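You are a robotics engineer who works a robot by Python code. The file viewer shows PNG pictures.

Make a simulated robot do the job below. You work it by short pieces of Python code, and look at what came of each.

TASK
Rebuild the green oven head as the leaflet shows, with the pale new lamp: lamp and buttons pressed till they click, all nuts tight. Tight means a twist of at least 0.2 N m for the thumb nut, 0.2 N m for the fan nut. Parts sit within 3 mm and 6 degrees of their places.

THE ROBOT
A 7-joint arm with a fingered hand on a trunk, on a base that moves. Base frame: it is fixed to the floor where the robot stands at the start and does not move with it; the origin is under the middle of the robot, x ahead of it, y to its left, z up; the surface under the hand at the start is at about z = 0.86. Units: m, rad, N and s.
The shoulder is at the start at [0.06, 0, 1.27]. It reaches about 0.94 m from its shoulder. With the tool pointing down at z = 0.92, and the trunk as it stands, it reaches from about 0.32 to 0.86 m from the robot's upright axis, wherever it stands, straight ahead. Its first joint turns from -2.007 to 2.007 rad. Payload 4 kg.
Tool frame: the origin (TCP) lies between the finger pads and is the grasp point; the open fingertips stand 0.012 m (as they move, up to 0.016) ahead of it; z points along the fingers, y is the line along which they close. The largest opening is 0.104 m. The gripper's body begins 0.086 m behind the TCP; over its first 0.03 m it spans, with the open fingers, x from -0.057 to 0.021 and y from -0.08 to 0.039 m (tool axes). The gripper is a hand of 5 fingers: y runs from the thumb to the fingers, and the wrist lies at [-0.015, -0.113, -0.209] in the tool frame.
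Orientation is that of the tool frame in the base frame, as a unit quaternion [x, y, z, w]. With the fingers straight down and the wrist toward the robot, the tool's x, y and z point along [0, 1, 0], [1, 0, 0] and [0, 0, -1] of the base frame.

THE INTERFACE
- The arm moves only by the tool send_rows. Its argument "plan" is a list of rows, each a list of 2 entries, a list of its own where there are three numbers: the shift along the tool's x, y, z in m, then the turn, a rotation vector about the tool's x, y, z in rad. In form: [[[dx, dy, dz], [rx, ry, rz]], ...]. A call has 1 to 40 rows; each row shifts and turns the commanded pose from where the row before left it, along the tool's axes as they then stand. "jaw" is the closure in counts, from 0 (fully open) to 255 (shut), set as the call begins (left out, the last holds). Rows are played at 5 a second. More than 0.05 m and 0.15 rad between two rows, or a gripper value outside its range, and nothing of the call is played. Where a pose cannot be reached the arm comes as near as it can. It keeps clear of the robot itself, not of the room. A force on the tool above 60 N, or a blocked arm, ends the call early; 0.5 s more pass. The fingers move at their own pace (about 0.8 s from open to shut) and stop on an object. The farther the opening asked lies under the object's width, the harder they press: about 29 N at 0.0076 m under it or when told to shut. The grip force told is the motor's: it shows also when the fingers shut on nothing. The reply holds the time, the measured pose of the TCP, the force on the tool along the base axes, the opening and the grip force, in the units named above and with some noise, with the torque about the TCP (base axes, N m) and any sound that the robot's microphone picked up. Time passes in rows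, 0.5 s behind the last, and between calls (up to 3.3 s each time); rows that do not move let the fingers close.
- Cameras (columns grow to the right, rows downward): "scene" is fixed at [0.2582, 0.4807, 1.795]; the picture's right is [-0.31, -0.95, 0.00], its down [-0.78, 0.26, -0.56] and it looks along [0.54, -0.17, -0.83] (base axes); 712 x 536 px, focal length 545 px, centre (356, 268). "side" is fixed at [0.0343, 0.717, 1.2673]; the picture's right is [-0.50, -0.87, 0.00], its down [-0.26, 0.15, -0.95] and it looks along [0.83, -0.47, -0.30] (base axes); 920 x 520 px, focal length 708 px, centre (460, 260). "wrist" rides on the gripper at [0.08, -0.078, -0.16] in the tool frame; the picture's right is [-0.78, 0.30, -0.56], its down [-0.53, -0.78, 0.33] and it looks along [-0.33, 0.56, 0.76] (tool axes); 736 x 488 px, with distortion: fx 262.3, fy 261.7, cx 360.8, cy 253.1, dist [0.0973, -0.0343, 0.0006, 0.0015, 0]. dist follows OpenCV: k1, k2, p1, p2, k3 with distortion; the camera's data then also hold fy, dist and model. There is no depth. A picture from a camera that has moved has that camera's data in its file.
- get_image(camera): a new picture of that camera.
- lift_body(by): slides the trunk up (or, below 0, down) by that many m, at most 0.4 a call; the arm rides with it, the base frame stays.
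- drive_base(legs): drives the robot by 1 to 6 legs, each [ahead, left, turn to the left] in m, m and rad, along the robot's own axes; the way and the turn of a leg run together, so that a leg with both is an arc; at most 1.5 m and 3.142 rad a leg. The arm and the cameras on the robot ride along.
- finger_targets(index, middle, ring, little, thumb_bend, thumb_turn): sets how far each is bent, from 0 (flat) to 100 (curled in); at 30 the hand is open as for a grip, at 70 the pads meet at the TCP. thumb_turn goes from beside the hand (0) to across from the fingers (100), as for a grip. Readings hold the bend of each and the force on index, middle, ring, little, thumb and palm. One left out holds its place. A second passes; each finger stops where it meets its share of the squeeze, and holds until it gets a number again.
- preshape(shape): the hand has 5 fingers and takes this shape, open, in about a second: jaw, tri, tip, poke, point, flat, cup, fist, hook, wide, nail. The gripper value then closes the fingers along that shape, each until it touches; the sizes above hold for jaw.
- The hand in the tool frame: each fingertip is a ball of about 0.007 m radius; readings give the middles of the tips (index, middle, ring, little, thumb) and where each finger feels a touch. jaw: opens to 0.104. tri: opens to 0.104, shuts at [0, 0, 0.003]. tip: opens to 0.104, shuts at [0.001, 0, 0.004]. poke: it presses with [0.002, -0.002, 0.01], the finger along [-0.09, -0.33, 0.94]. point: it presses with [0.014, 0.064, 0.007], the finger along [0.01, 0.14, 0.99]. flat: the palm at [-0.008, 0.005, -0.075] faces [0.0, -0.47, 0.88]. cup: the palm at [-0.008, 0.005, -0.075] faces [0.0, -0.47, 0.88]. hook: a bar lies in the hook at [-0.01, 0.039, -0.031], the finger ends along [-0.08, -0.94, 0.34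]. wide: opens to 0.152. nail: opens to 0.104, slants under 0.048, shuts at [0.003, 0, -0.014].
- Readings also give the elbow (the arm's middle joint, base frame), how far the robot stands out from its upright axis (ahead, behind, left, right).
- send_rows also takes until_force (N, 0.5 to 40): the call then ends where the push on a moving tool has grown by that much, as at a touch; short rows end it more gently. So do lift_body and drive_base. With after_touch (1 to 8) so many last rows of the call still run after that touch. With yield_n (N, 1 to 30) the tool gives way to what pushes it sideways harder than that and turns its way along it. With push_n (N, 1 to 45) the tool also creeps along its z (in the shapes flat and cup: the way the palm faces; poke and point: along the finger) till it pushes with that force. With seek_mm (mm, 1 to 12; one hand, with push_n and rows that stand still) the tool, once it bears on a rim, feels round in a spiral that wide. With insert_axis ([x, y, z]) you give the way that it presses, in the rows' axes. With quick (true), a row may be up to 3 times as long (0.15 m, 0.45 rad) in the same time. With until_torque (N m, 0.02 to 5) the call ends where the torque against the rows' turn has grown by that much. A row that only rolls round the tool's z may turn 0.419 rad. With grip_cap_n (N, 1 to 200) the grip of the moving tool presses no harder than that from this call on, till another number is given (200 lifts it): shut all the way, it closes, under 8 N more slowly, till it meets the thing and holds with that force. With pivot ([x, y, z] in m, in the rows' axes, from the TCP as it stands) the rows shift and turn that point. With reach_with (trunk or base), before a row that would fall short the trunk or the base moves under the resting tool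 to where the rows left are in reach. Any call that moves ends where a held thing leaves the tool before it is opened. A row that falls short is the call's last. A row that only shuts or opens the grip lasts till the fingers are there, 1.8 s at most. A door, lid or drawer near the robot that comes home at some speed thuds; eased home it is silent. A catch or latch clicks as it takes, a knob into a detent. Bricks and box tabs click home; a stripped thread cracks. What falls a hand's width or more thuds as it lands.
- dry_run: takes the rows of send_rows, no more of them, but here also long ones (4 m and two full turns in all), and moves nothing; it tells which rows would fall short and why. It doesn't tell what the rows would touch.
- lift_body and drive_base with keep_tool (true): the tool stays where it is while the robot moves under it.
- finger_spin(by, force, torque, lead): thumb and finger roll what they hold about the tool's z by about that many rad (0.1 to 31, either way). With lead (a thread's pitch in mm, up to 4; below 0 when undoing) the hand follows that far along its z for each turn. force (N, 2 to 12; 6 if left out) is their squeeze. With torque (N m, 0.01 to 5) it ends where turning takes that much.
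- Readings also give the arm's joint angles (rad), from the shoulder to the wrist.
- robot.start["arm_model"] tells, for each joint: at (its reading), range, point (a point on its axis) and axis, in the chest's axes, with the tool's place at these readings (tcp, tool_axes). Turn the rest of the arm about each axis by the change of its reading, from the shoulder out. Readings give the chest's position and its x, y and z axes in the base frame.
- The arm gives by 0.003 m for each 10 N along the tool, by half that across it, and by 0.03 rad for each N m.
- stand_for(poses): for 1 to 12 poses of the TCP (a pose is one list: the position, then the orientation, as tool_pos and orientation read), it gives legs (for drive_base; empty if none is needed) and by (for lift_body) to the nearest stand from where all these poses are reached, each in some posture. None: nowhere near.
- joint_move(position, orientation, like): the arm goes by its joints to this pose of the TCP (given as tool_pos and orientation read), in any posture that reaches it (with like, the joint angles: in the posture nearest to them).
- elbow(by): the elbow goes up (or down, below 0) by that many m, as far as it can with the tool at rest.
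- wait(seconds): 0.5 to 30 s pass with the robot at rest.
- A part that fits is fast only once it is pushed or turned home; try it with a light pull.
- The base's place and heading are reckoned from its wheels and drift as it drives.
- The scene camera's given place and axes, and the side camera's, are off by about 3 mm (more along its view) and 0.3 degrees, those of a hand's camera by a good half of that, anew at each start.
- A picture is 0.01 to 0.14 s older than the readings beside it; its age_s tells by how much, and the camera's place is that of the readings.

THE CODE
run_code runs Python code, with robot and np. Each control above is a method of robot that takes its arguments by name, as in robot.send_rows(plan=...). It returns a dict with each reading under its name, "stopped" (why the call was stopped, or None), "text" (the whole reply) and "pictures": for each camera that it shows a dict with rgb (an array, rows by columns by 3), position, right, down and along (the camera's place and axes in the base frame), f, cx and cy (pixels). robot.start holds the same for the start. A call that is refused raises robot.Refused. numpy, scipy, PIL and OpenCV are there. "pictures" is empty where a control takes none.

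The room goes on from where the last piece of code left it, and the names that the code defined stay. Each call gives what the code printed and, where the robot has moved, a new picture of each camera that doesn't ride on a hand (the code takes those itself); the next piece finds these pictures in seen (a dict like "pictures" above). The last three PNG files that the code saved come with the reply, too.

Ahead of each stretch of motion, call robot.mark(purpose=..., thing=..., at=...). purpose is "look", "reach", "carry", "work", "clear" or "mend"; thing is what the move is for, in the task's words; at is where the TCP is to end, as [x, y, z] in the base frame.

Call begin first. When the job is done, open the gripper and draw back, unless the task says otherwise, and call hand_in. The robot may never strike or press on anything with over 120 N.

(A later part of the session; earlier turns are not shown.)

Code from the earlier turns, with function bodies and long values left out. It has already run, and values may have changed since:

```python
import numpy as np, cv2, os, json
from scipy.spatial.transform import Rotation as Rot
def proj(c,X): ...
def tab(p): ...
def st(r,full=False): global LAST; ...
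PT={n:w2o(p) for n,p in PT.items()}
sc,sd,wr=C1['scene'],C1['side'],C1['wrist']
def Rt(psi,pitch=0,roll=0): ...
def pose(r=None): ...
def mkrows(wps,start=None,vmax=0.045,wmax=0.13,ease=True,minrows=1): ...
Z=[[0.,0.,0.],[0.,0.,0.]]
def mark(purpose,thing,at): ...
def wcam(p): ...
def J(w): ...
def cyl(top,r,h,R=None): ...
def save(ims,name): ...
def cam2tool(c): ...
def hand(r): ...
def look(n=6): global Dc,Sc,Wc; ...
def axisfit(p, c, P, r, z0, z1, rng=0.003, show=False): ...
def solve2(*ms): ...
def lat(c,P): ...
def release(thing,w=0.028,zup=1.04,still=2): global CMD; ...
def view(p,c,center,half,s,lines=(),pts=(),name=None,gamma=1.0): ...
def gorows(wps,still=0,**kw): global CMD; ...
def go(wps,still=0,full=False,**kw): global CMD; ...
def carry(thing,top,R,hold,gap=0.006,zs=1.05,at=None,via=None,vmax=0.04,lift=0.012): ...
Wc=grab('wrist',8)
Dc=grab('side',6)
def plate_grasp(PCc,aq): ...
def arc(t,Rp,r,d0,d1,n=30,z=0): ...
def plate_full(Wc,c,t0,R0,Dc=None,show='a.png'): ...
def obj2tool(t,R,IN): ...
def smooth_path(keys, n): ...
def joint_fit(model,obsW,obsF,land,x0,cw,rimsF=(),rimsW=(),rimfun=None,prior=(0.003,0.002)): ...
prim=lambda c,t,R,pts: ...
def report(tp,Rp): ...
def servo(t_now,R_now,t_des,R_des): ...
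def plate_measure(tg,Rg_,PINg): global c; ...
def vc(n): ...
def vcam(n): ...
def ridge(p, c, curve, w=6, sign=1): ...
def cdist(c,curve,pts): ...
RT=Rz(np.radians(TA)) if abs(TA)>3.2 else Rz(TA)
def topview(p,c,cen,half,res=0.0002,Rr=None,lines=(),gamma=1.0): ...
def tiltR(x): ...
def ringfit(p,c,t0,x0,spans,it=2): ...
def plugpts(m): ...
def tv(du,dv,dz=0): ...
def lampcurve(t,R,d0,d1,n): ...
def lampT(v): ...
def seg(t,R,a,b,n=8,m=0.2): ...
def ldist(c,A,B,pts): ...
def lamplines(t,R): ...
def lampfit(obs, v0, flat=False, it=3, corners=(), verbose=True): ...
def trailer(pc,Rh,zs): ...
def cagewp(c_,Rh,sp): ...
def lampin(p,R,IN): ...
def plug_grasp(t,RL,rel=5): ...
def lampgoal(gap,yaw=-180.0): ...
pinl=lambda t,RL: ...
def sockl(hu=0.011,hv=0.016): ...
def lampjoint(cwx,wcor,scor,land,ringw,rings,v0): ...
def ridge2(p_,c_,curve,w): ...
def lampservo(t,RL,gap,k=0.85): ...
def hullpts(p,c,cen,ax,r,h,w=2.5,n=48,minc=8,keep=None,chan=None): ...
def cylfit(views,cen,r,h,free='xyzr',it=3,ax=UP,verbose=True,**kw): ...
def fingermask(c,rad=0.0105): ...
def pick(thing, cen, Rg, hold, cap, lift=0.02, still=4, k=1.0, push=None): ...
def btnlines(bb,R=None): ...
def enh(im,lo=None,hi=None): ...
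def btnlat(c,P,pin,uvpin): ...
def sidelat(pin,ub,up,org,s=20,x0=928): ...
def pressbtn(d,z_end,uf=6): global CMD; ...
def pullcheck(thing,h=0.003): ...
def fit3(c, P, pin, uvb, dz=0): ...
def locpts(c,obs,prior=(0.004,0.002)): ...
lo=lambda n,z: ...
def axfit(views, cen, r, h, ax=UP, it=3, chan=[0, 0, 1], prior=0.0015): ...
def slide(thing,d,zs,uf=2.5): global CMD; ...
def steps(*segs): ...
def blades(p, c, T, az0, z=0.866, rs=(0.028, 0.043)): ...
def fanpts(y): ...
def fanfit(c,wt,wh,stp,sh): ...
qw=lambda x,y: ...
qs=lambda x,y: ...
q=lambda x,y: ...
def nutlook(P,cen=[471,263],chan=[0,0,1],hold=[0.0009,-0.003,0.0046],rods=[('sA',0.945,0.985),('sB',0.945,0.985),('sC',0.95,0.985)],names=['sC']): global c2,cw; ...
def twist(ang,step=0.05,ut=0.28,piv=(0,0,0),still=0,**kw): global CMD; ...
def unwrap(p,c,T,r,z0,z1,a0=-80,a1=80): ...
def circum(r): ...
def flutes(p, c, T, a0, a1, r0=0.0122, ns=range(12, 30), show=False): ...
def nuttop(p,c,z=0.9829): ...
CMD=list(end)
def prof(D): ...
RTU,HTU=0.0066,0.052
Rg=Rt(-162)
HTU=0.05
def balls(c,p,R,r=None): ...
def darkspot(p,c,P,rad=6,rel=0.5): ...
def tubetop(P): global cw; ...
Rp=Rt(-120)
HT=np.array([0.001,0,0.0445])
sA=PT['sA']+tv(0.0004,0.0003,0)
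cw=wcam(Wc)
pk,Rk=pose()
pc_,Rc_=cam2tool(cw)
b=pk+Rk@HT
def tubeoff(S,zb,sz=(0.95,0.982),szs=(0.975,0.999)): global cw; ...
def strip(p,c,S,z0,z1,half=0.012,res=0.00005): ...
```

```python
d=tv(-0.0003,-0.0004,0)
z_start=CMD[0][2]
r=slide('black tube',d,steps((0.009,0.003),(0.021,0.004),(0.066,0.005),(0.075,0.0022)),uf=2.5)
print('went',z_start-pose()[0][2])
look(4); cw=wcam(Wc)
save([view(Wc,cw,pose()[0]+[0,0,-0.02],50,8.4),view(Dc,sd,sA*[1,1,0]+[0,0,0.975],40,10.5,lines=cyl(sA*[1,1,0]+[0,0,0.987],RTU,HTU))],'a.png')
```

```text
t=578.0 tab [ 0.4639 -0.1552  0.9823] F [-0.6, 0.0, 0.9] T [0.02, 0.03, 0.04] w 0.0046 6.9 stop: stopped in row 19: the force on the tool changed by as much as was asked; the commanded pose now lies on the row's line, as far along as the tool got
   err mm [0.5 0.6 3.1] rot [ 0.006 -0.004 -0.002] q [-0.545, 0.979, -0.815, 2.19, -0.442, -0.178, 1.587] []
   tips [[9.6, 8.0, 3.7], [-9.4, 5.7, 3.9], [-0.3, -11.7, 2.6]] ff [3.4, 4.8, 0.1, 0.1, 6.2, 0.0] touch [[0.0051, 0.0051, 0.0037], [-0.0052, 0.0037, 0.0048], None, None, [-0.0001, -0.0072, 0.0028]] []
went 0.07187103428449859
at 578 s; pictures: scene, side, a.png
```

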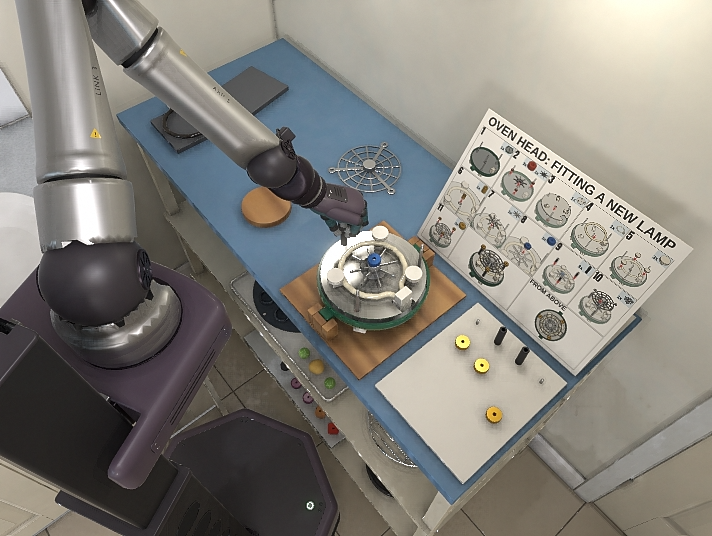

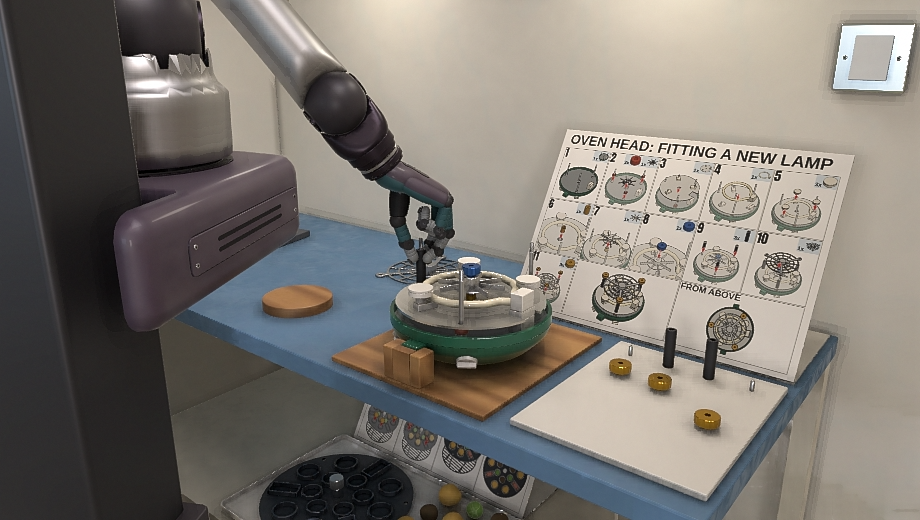

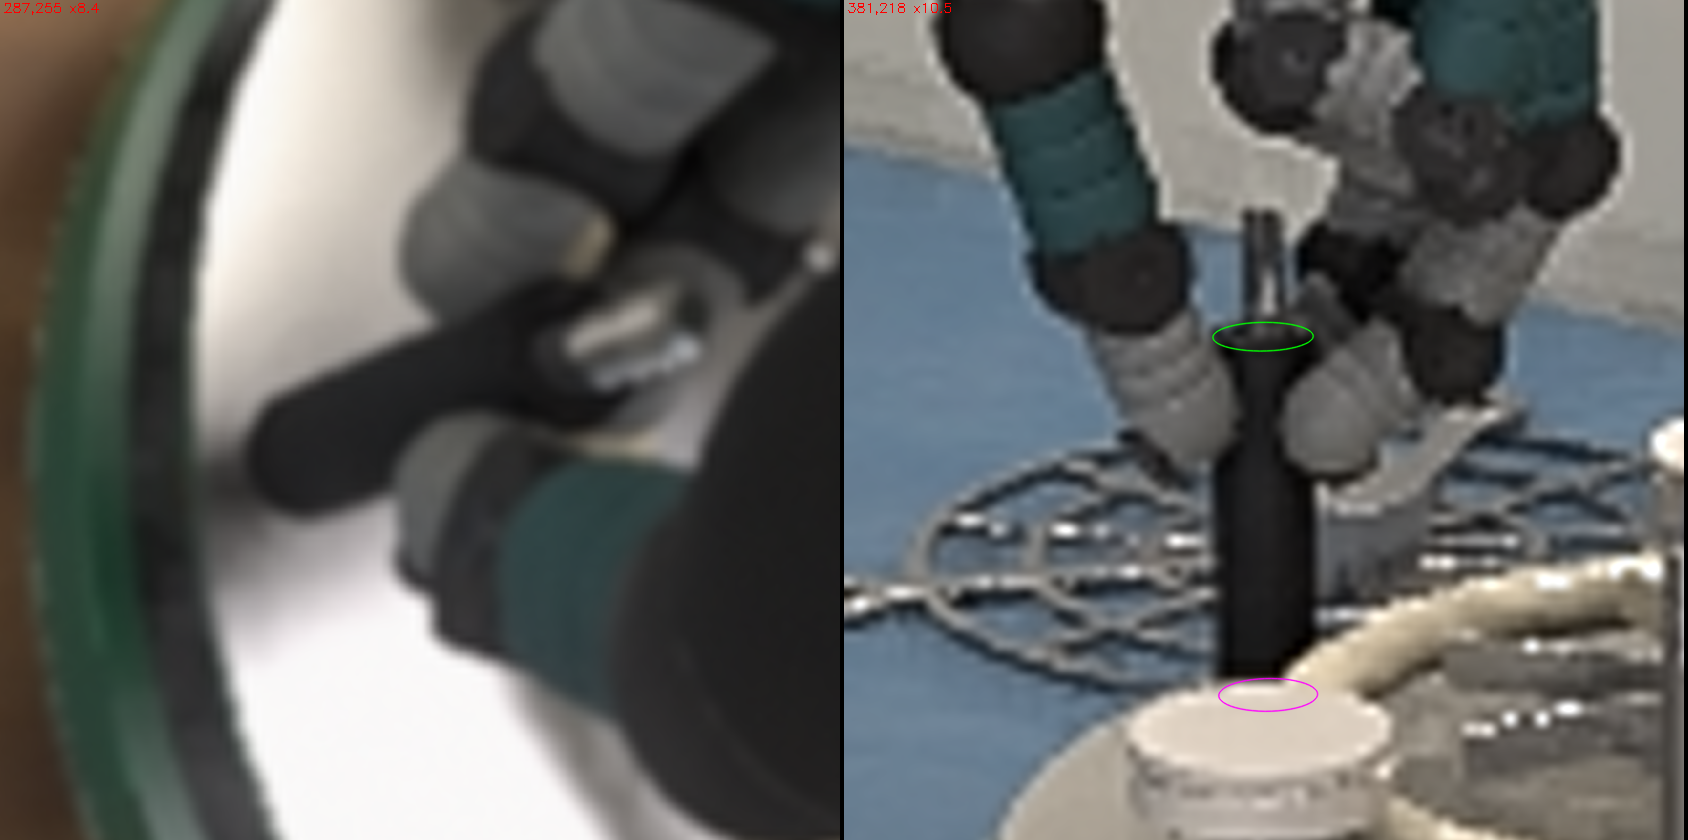

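```python
release('black tube',w=0.03,zup=1.03)
def reach_tube(n):
    hv=PT[n]*[1,1,0]+[0,0,0.938]-Rg@np.array([0.0005,0,0]); p0=CMD[0]
    wp=[((p0*0.85+hv*0.15)*[1,1,0]+[0,0,1.038],None),((p0*0.3+hv*0.7)*[1,1,0]+[0,0,1.03],Rg),(hv+[0,0,0.025],Rg),(hv,Rg,0.015)]
    t=robot.dry_run(plan=mkrows(wp,vmax=0.04)[0])['text']; assert t.startswith('every row is in reach'),t
    mark('reach','black tube',PT[n]-[0,0,0.004])
    r=go(wp,vmax=0.04,jaw=J(0.03),still=1); hand(r)
    look(); Tw=tubetop(PT[n])
    L=cyl(PT[n],RTU,HTU)
    save([view(Wc,cw,PT[n]-[0,0,0.01],60,7,lines=L,pts=[Tw]),view(Dc,sd,PT[n]+[0,0,0.005],50,8.4,lines=L)],'a.png')
reach_tube('tube2')
```

```text
t=580.1 tab [ 0.4625 -0.1558  1.0289] F [0.6, -0.3, 0.0] T [0.0, -0.02, -0.01] w 0.0295 0.1 stop: None
[]
t=584.0 tab [ 0.1399 -0.2623  0.9348] F [-0.8, -0.5, -0.1] T [0.0, -0.03, 0.01] w 0.0295 0.2 stop: None
   rows 13 err mm [-0.5  0.2 -3.2] rot [ 0.002 -0.005 -0.001] q [0.478, 1.147, -0.529, 1.534, -0.4, 0.223, 1.496] []
   tips [[8.6, 21.8, 4.0], [-8.2, 22.5, 3.8], [0.2, -23.0, 2.2]] ff [0.0, 0.1, 0.0, 0.0, 0.0, 0.0] touch None []
px [339.2 303.7] top by wrist [ 0.1398 -0.2633  0.9197] in tool (cam) mm [ 1.4 -0.7 16.5]  fixed cams in tool (kin) [ 1.  -0.2 15.1]  vs CMD [ 0.5 -0.  18.3]
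at 584 s; pictures: scene, side, a.png
```

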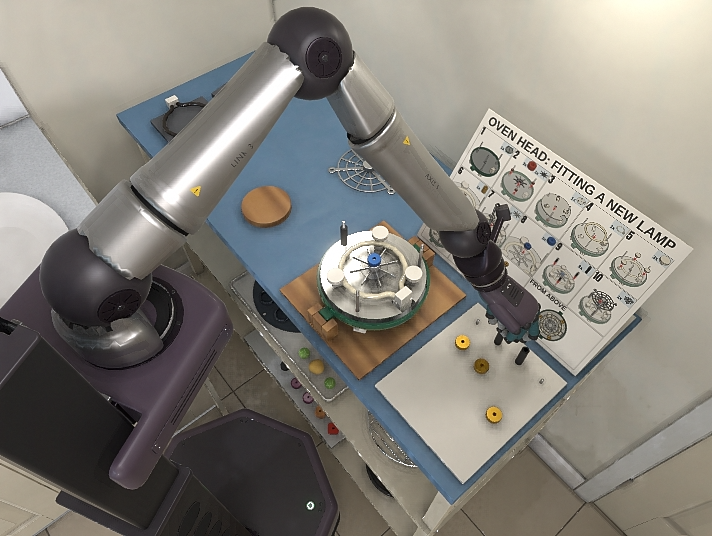

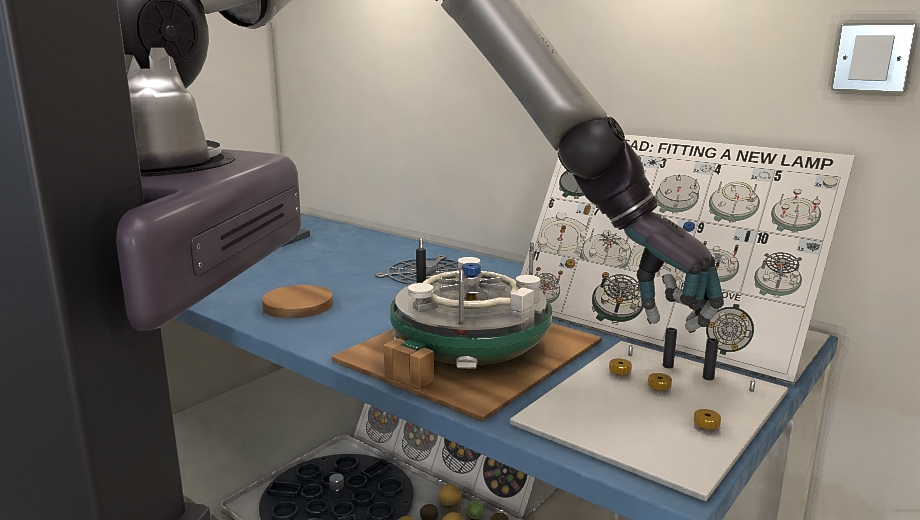

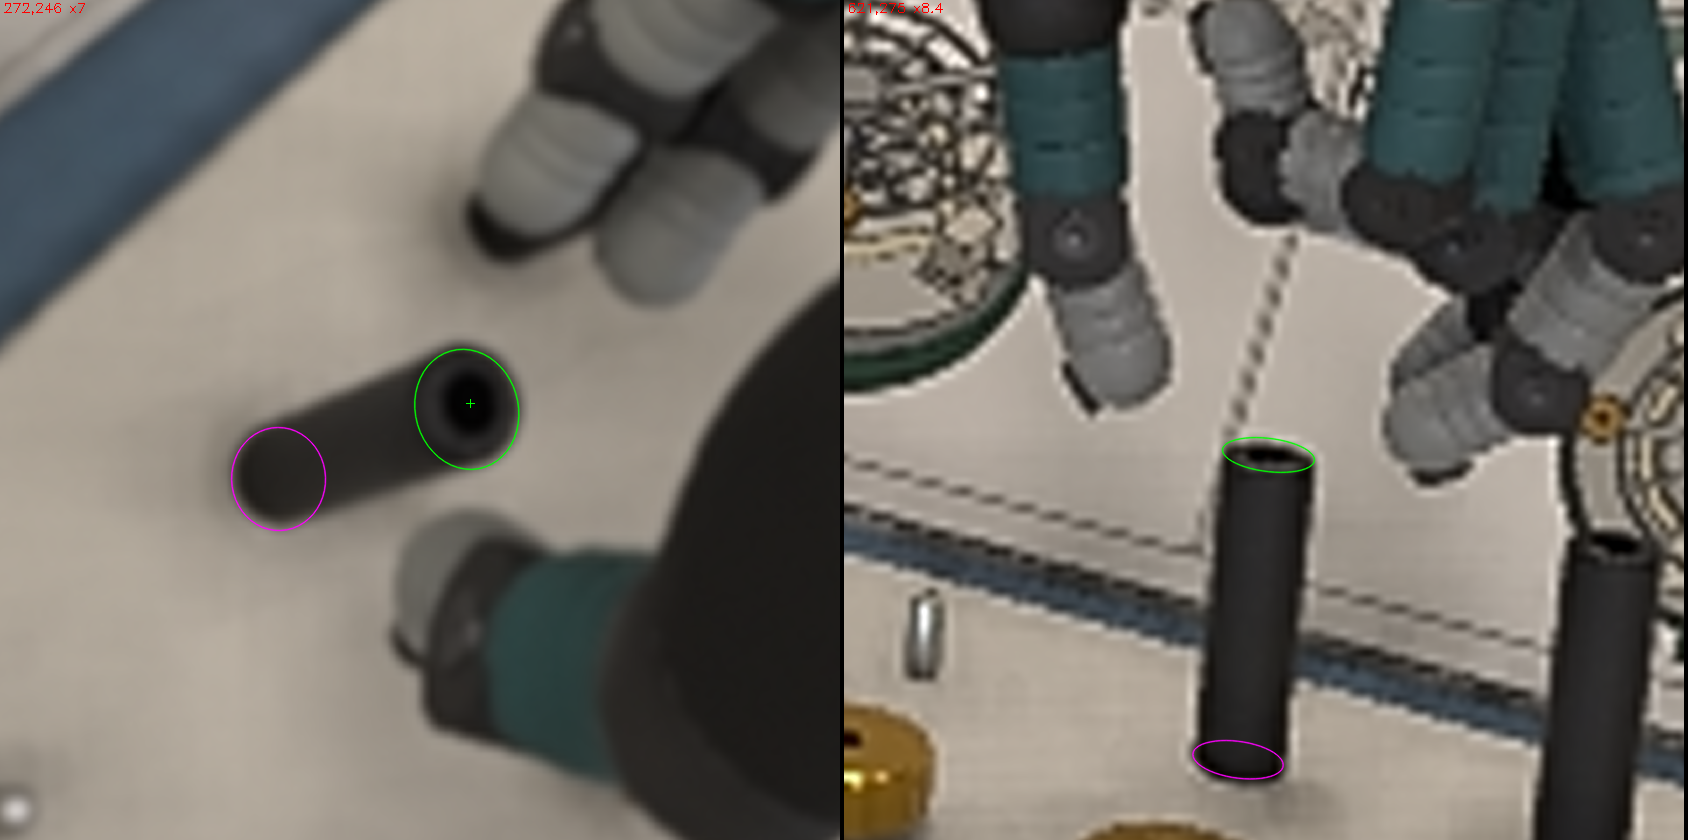

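```python
def grip_tube(corr,z):
    g=CMD[0]+CMD[1]@np.array([corr[0],corr[1],0]); g[2]=z
    r=go([(g+[0,0,0.006],Rg,0.009),(g,Rg,0.004)],until_force=3)
    assert not r['stopped']
    r=st(robot.send_rows(plan=[Z]*4,jaw=255,grip_cap_n=8)); hand(r); assert r['finger_force']>3 and r['finger forces'][4]>3
    return r
def hover_tube(S,yaw,top):
    global cw
    H=np.array([0.0007,0.0005,pose()[0][2]-(top-HTU)])
    r=carry('black tube',S,Rt(yaw),H,gap=0.006,lift=0.025,at=S*[1,1,0]+[0,0,0.937+H[2]])
    if r is None: return None
    look(); cw=wcam(Wc)
    save([strip(Dc,sd,S,0.95,1.04),strip(Wc,cw,S,0.95,1.04),strip(Sc,sc,S,0.95,1.04)],'a.png')
    return tubeoff(S,pose()[0][2]-H[2],szs=(0.975,0.989))
grip_tube((0,-0.0005),0.9162)
sC=PT['sC'].copy()
d=hover_tube(sC,-125,0.9195)
```

```text
t=585.6 tab [ 0.1412 -0.2617  0.9131] F [0.9, 0.9, -0.2] T [0.0, -0.01, -0.03] w 0.0295 0.0 stop: None
   rows 5 err mm [ 0.1  0.9 -3.1] rot [ 0.002 -0.005 -0.001] q [0.471, 1.208, -0.539, 1.511, -0.384, 0.199, 1.517] []
t=587.6 tab [ 0.1414 -0.2617  0.9129] F [0.5, -0.1, 0.7] T [-0.03, -0.04, 0.0] w 0.0061 6.1 stop: None
   tips [[9.1, 12.8, 4.0], [-7.6, 6.9, 3.0], [-0.3, -10.3, 2.6]] ff [3.8, 3.0, 0.1, 0.1, 4.4, 0.1] touch [[0.0062, 0.0092, 0.0041], [-0.0027, 0.0047, 0.0029], None, None, [0.0005, -0.0039, 0.0026]] []
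t=592.5 tab [ 0.3307 -0.078   1.0528] F [0.3, -0.1, -0.8] T [-0.03, 0.0, 0.01] w 0.0042 8.0 stop: None
   rows 19 err mm [-0.2  0.4 -1. ] rot [ 0.005 -0.007  0.001] q [-0.216, 0.564, -0.908, 2.485, -0.298, -0.283, 0.935] []
   tips [[9.1, 12.8, 4.0], [-9.1, 6.4, 3.6], [-0.9, -9.2, 3.5]] ff [6.5, 3.1, 0.1, 0.0, 6.2, 0.0] touch [[0.0076, 0.0083, 0.0036], [-0.0035, 0.005, 0.0024], None, None, [0.0, -0.0027, 0.0029]] []
   side stud 1.0 2.3 tube low 0.55 6.85 higher 1.15 6.55 diff -0.45 l [-0.78 -0.62]
   wrist stud 0.4 2.6 tube low 0.45 6.65 higher -0.35 6.55 diff 0.05 l [-0.19  0.98]
   scene stud -0.35 2.65 tube low 0.3 6.6 higher 0.45 6.55 diff 0.65 l [-0.65 -0.76]
   offset (table) mm [0.46 0.14 0.  ]
at 593 s; pictures: scene, side, a.png
```

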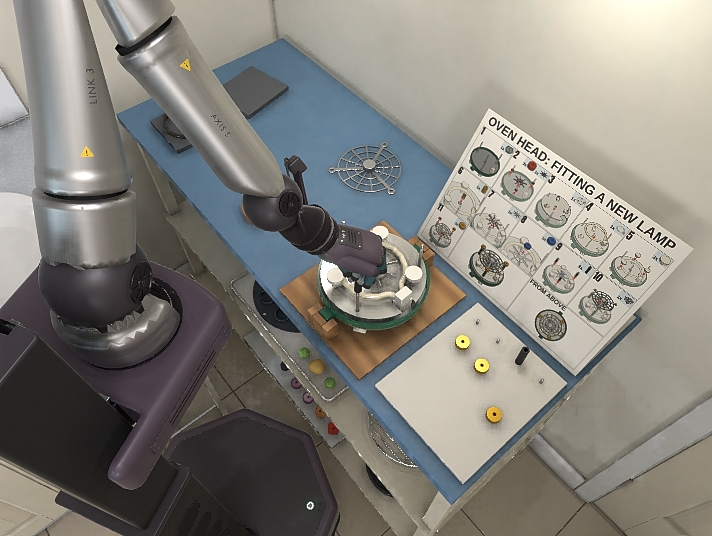

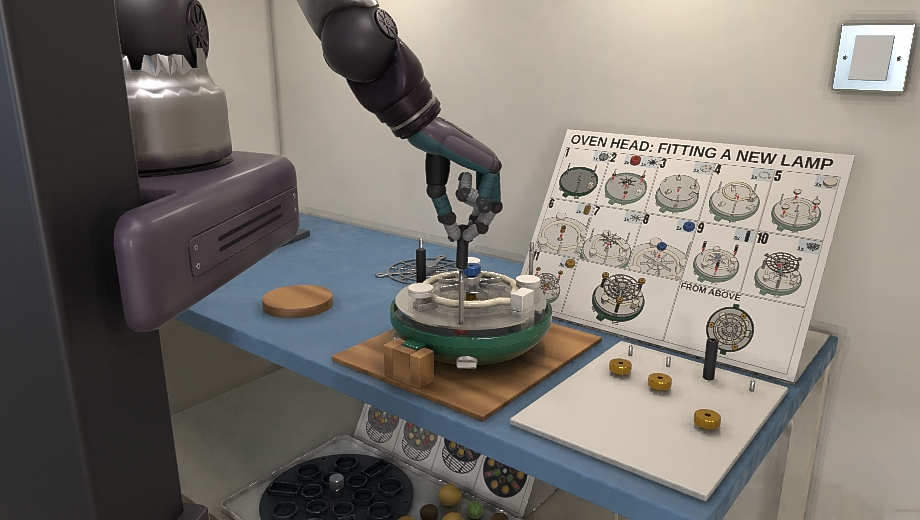

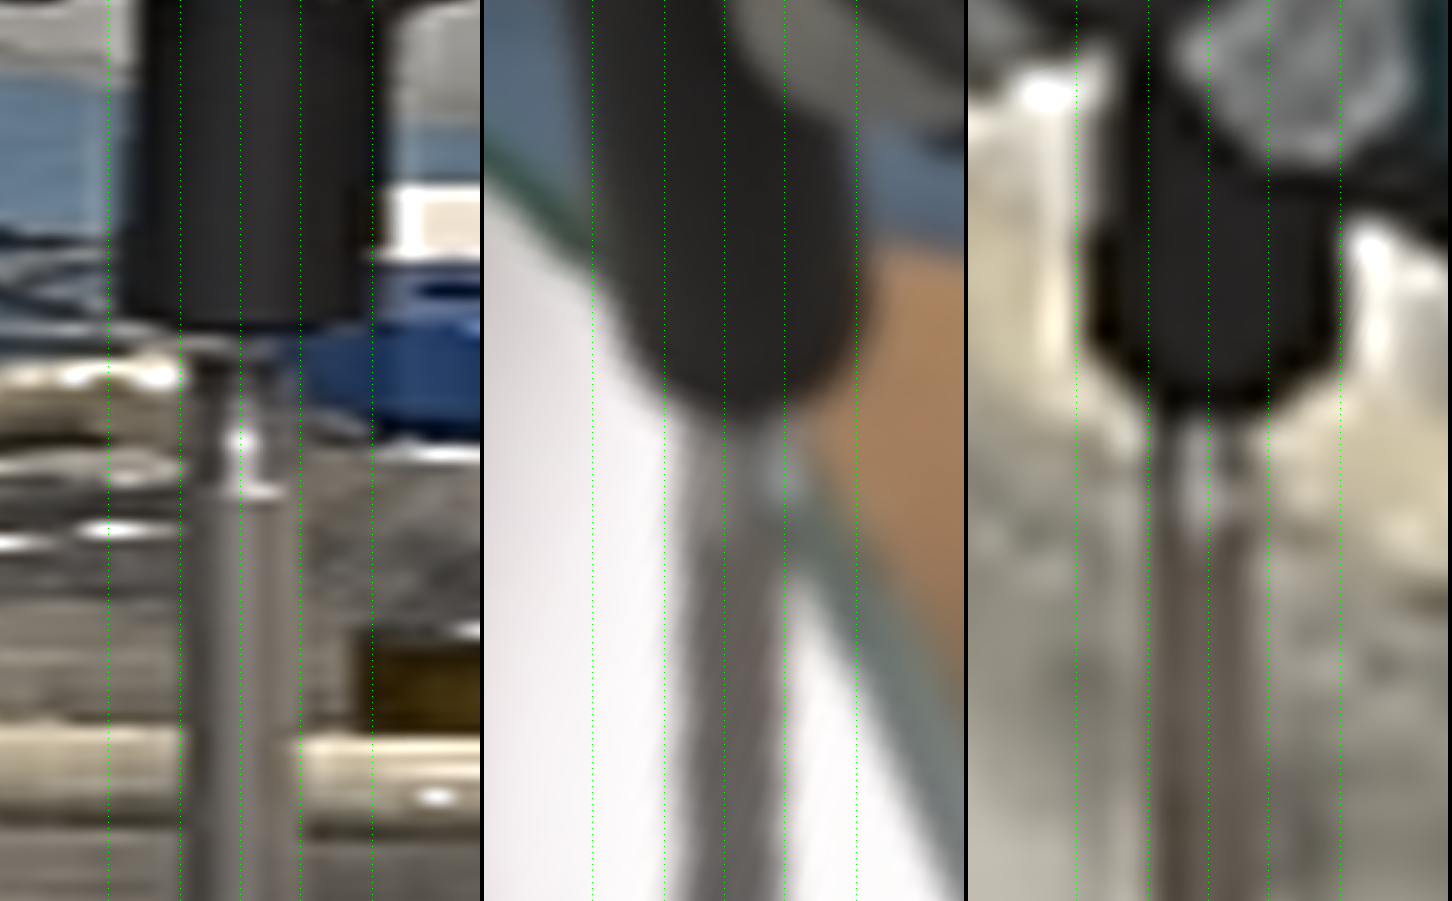

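```python
def slide_tube(d,tilt,gap,hz,uf=2.5):
    global CMD
    p0=CMD[0]-d; R0=CMD[1]; b0=p0+R0@np.array([0,0,hz]); rv=np.cross(tilt,[0,0,1.])
    zs=steps((gap+0.003,0.003),(gap+0.016,0.0035),(gap+0.062,0.005),(gap+0.071,0.0022)); wp=[]
    for z in zs:
        k=np.clip((z-gap-0.002)/0.010,0,1); Q=Rot.from_rotvec(rv*k).as_matrix(); wp.append((b0-[0,0,z]+Q@(p0-b0),Q@R0))
    mark('carry','black tube',wp[-1][0]+[0,0,0.004]); z0=pose()[0][2]
    r=gorows(wp,until_force=uf); hand(r); print('went',z0-pose()[0][2])
    if r['stopped']:
        i=int(np.argmin([abs(w[0][2]-CMD[0][2]) for w in wp])); CMD=[np.r_[wp[i][0][:2],CMD[0][2]-0.001],wp[i][1]]
    return r
def seat_pic(S):
    global cw
    look(4); cw=wcam(Wc)
    save([view(Wc,cw,pose()[0]+[0,0,-0.02],50,8.4),view(Dc,sd,S*[1,1,0]+[0,0,0.975],40,10.5,lines=cyl(S*[1,1,0]+[0,0,0.987],RTU,HTU))],'a.png')
d=solve2((0.00025,lat(sd,sC)),(0.0001,lat(cw,sC))); print(d@RT)
r=slide_tube(d,tv(0.005,-0.055,0),0.005,0.0435); seat_pic(sC)
```

```text
[-0.0003  0.      0.    ]
t=594.6 tab [ 0.3311 -0.0771  1.036 ] F [0.0, -0.7, -0.4] T [-0.03, 0.0, 0.0] w 0.0043 8.1 stop: stopped in row 8: the force on the tool changed by as much as was asked; the commanded pose now lies on the row's line, as far along as the tool got
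   err mm [ 0.5 -0.8 58.2] rot [ 0.006 -0.002  0.001] q [-0.188, 0.674, -0.867, 2.52, -0.234, -0.456, 0.955] []
   tips [[9.1, 12.8, 4.0], [-8.4, 6.4, 4.2], [-0.9, -9.2, 3.5]] ff [6.7, 1.3, 0.1, 0.0, 6.7, 0.0] touch [[0.0066, 0.0084, 0.0043], [-0.0024, 0.0042, 0.0042], None, None, [0.0012, -0.0045, 0.0031]] []
went 0.016799999999999926
at 595 s; pictures: scene, side, a.png
```

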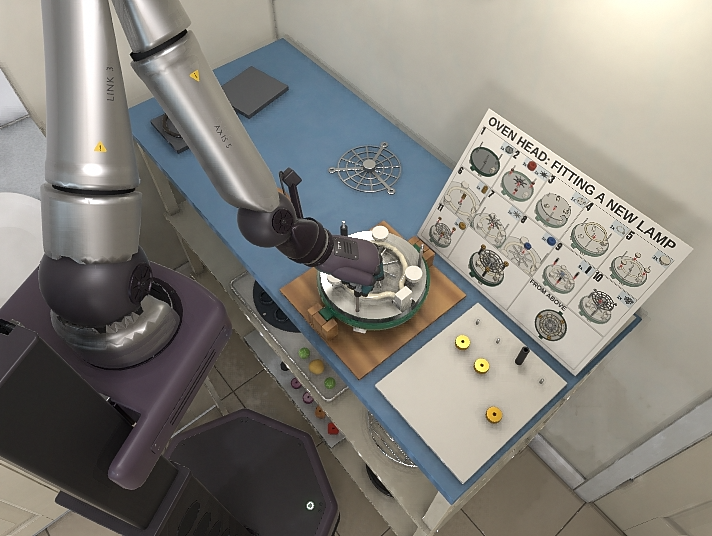

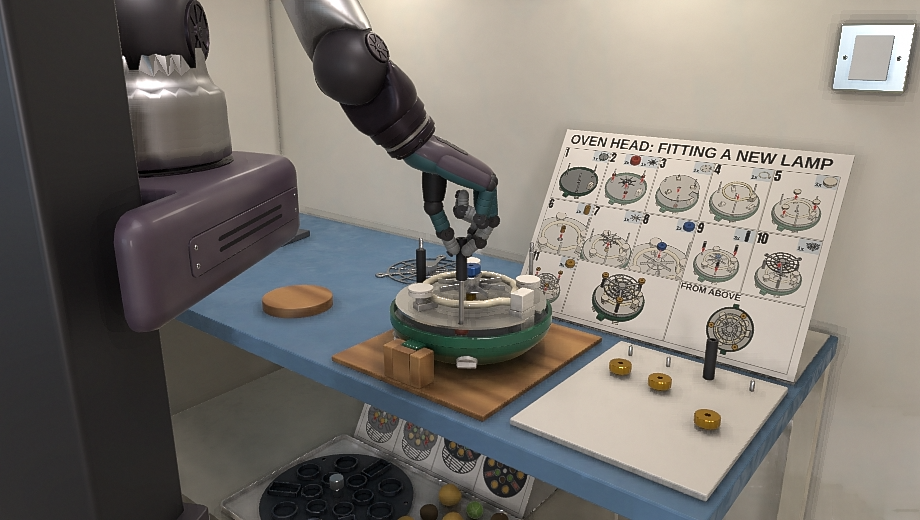

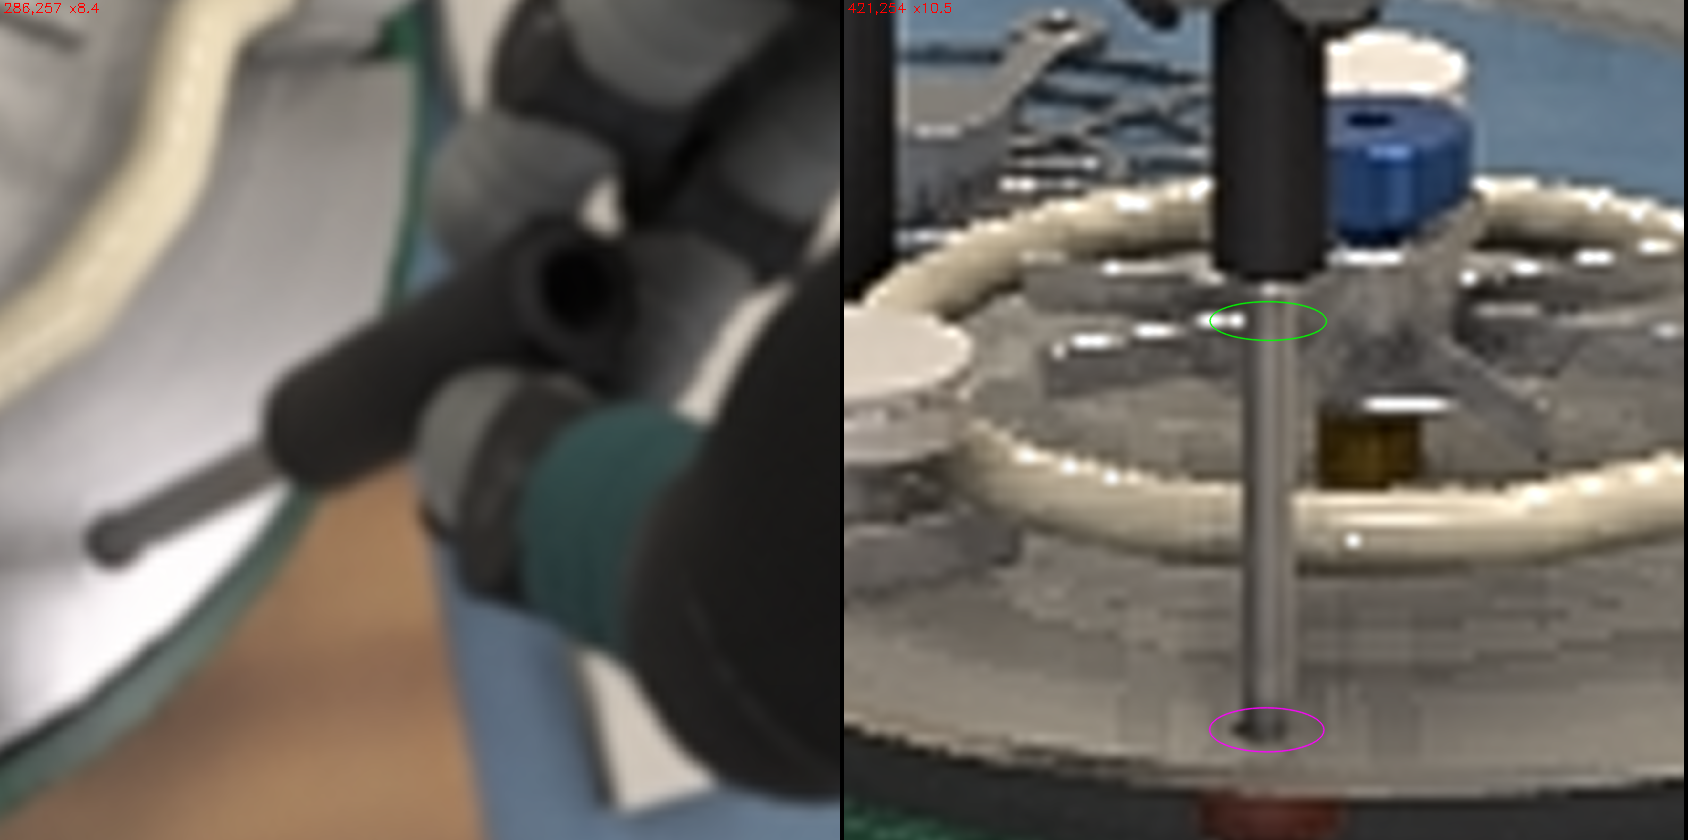

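```python
look(8); cw=wcam(Wc)
d=tubeoff(sC,0.993,szs=(0.945,0.975),sz=(0.95,0.978))
save([strip(Dc,sd,sC,0.94,1.03),strip(Wc,cw,sC,0.94,1.03),strip(Sc,sc,sC,0.94,1.03)],'a.png')
print(tab(CMD[0]),tab(pose()[0]))
```

```text
side stud 0.15 3.05 tube low 0.15 6.65 higher -0.0 6.5 diff -0.0 l [-0.78 -0.62]
   wrist stud -1.0 2.7 tube low -1.6 6.5 higher -1.85 6.45 diff -0.6 l [-0.27  0.96]
   scene stud -0.3 2.7 tube low 1.15 7.1 higher -0.05 6.25 diff 1.45 l [-0.65 -0.76]
   offset (table) mm [ 0.4  -0.51  0.  ]
[ 0.3309 -0.0761  1.035 ] [ 0.3311 -0.0771  1.036 ]
at 595 s; pictures: a.png
```

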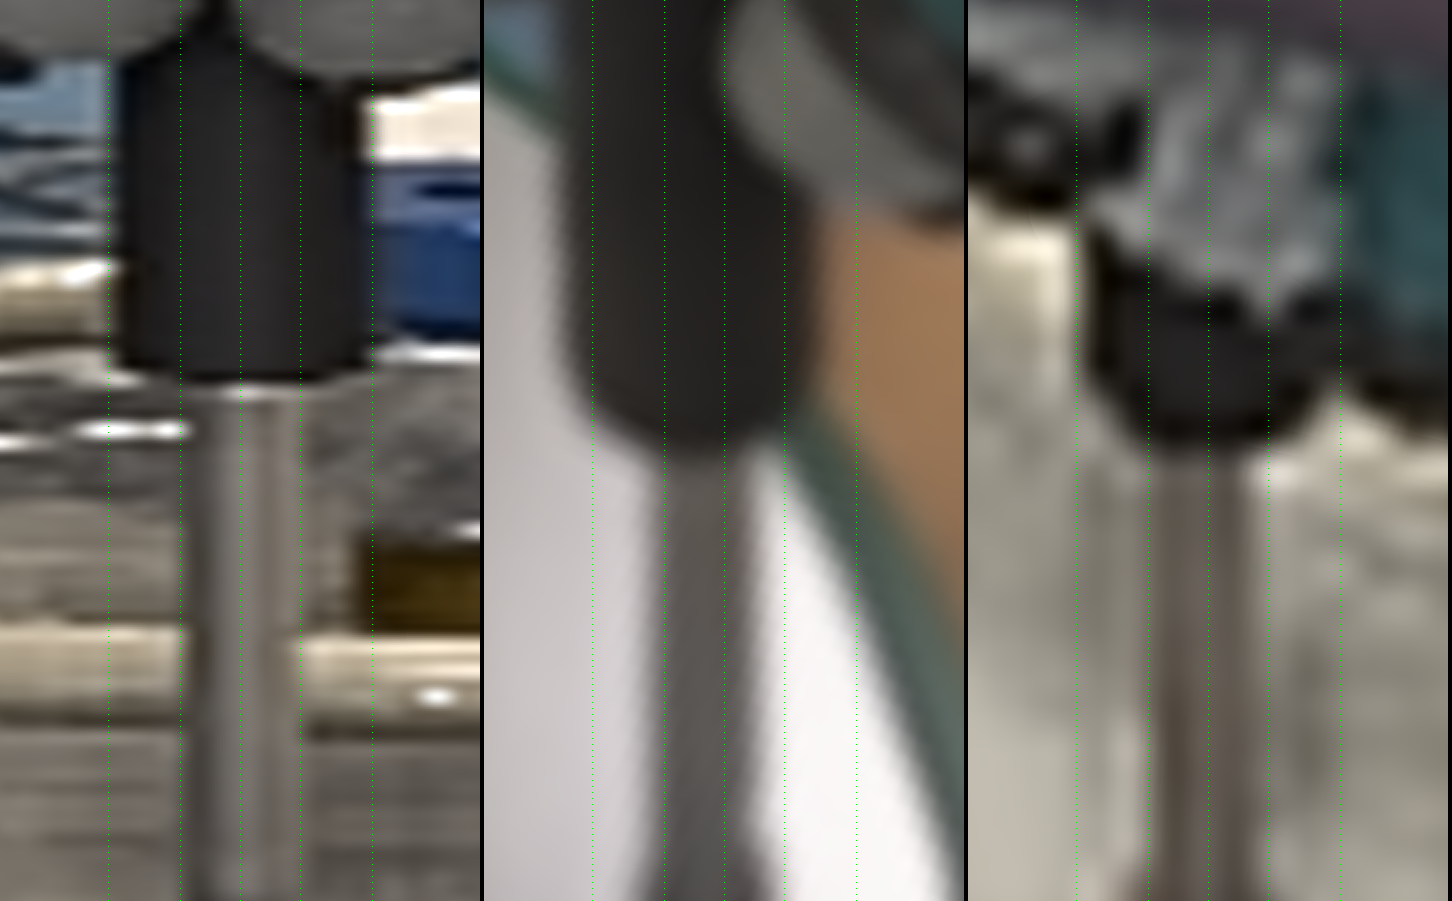

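```python
d=tv(0.00045,-0.0006,0); z0=pose()[0][2]
r=slide('black tube',d,[-0.0008,-0.0008]+steps((0.004,0.002),(0.051,0.005),(0.060,0.0022)),uf=2.5); print('went',z0-pose()[0][2]); seat_pic(sC)
```

```text
t=596.1 tab [ 0.3303 -0.0754  1.0354] F [-0.3, 0.0, 0.5] T [0.01, -0.04, 0.0] w 0.0045 8.1 stop: stopped in row 5: the force on the tool changed by as much as was asked; the commanded pose now lies on the row's line, as far along as the tool got
   err mm [-0.1  0.1 60.4] rot [ 0.006 -0.002  0.001] q [-0.178, 0.681, -0.86, 2.52, -0.234, -0.464, 0.955] []
   tips [[9.1, 12.8, 4.0], [-9.2, 5.5, 3.3], [-0.9, -9.2, 3.5]] ff [6.7, 1.4, 0.1, 0.0, 6.9, 0.0] touch [[0.0068, 0.007, 0.0044], [-0.0028, 0.004, 0.0029], None, None, [0.0006, -0.0042, 0.0029]] []
went 0.0005999999999999339
at 596 s; pictures: scene, side, a.png
```

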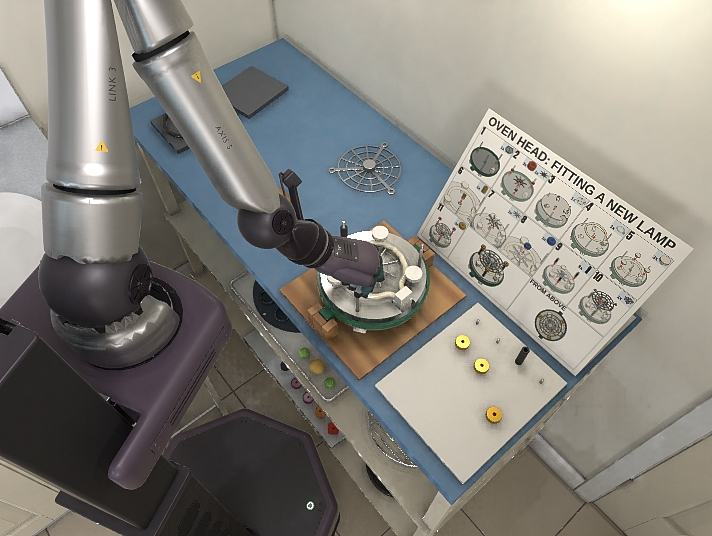

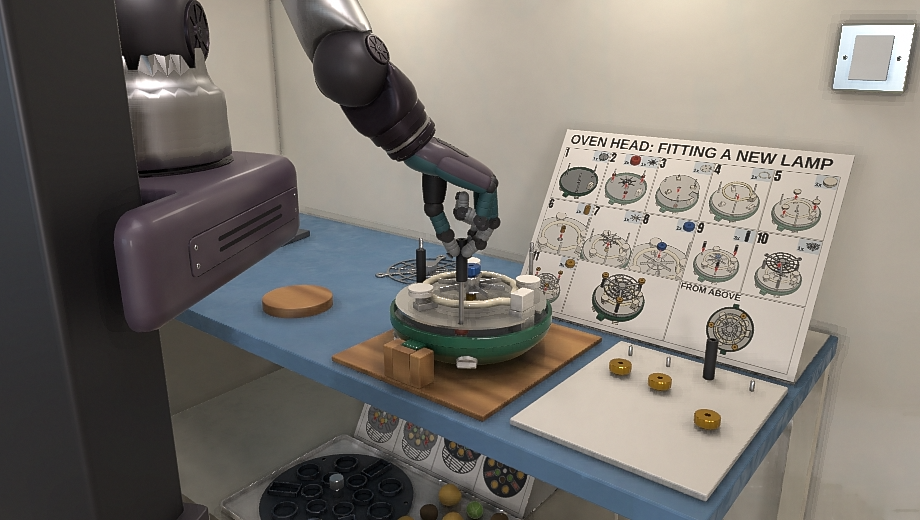

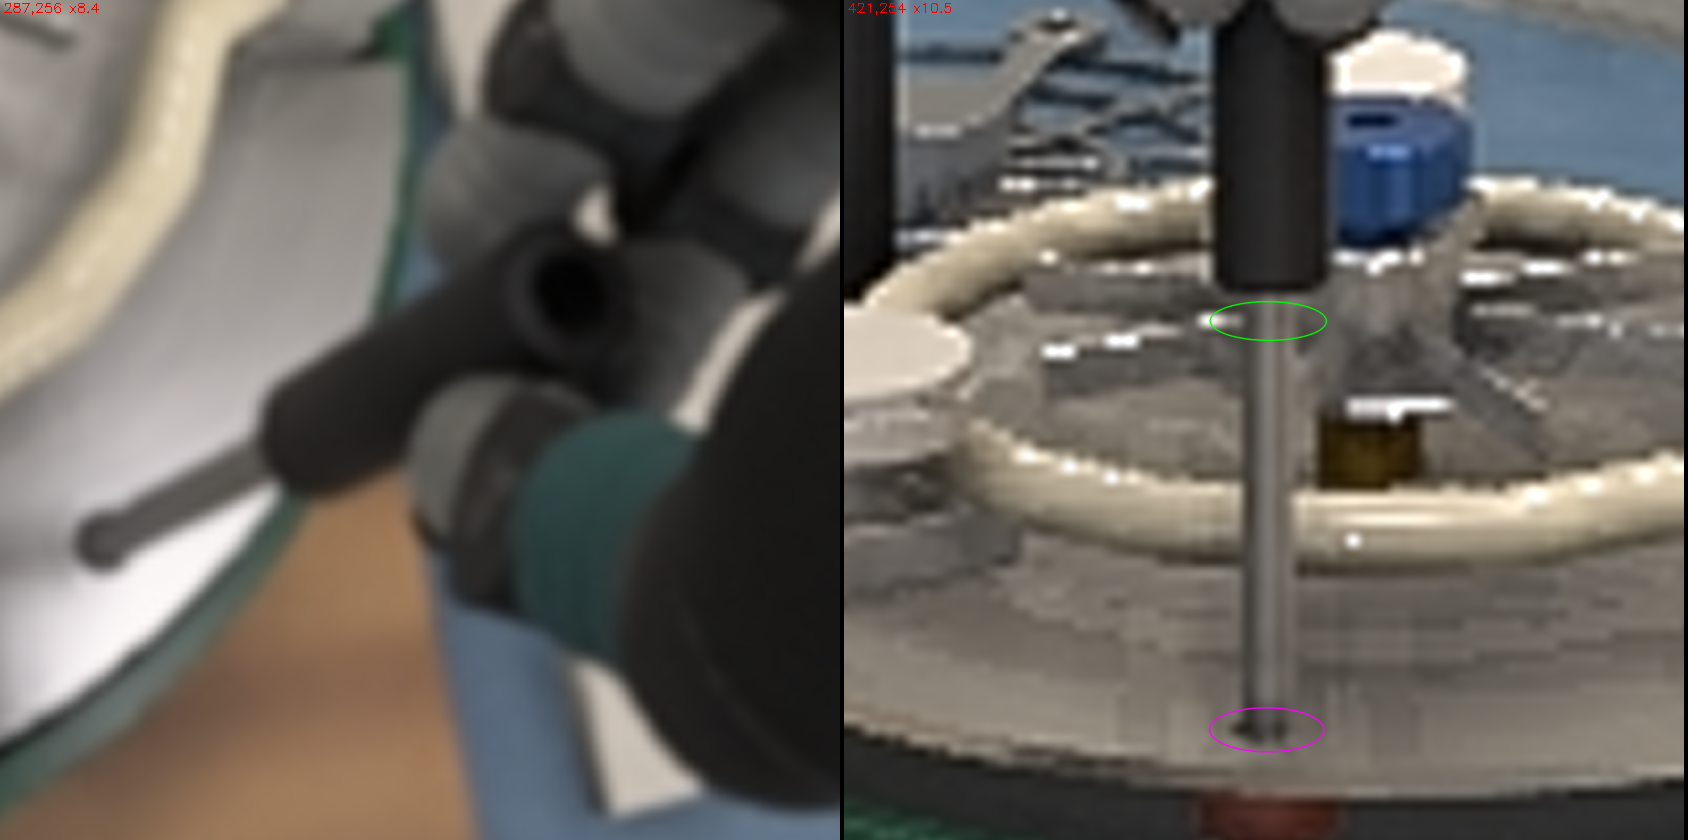

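```python
look(8); cw=wcam(Wc)
d=tubeoff(sC,0.992,szs=(0.945,0.975),sz=(0.95,0.978))
save([strip(Dc,sd,sC,0.94,1.03),strip(Wc,cw,sC,0.94,1.03)],'a.png')
print(tab(CMD[0]),tab(pose()[0]))
```

```text
side stud 0.15 3.05 tube low 0.25 6.65 higher 0.35 6.75 diff 0.1 l [-0.78 -0.62]
   wrist stud -0.25 2.75 tube low -0.0 6.5 higher -0.35 6.45 diff 0.25 l [-0.28  0.96]
   scene stud -0.3 2.7 tube low -0.0 6.2 higher -0.05 6.25 diff 0.3 l [-0.65 -0.76]
   offset (table) mm [-0.27  0.18  0.  ]
[ 0.3304 -0.0755  1.0344] [ 0.3303 -0.0754  1.0354]
at 596 s; pictures: a.png
```

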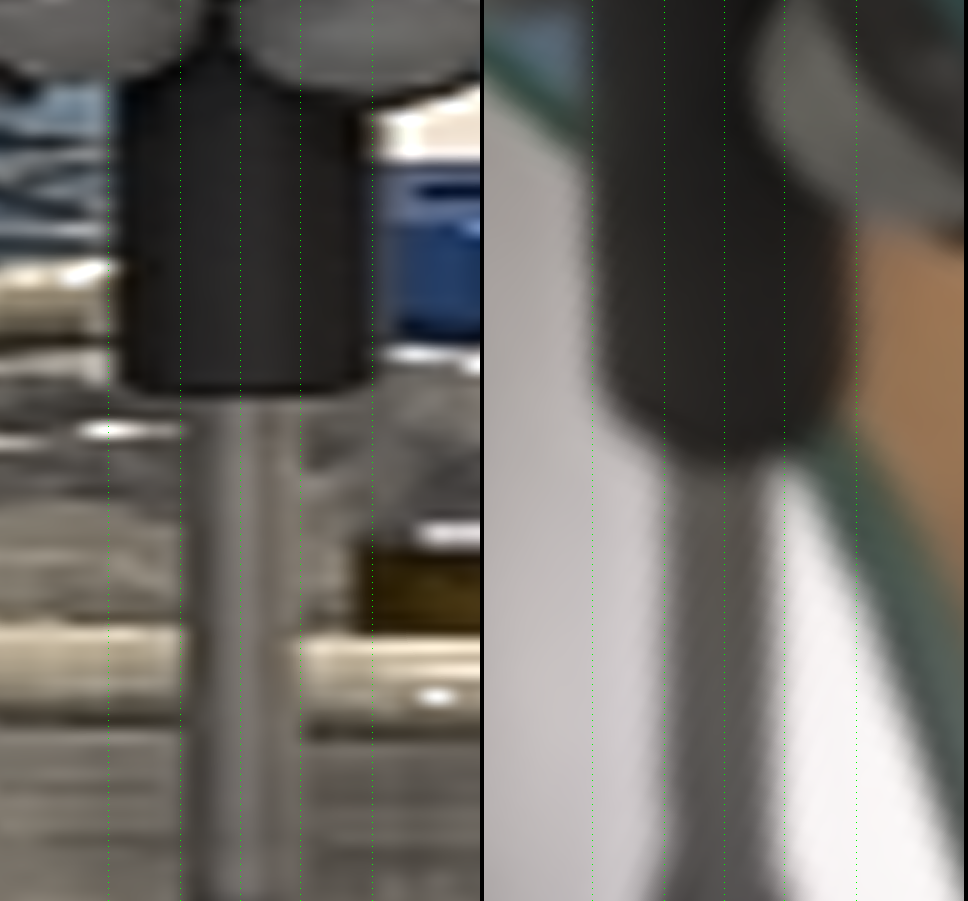

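```python
d=tv(-0.00028,0.00030,0); z0=pose()[0][2]
r=slide('black tube',d,[-0.0008,-0.0008]+steps((0.004,0.002),(0.050,0.005),(0.059,0.0022)),uf=2.5); print('went',z0-pose()[0][2]); seat_pic(sC)
```

```text
t=597.6 tab [ 0.3305 -0.0762  1.0345] F [0.6, 0.5, 0.8] T [-0.02, -0.03, -0.02] w 0.0039 7.6 stop: stopped in row 5: the force on the tool changed by as much as was asked; the commanded pose now lies on the row's line, as far along as the tool got
   err mm [-0.  -0.4 59.1] rot [ 0.008 -0.002  0.001] q [-0.178, 0.684, -0.857, 2.519, -0.23, -0.466, 0.955] []
   tips [[9.1, 12.8, 4.0], [-9.2, 5.5, 3.3], [-0.4, -10.1, 3.6]] ff [6.0, 0.9, 0.0, 0.0, 6.1, 0.0] touch [[0.0069, 0.0078, 0.0034], [-0.003, 0.0042, 0.0031], None, None, [0.0003, -0.0039, 0.0021]] []
went 0.0009000000000001229
at 598 s; pictures: scene, side, a.png
```

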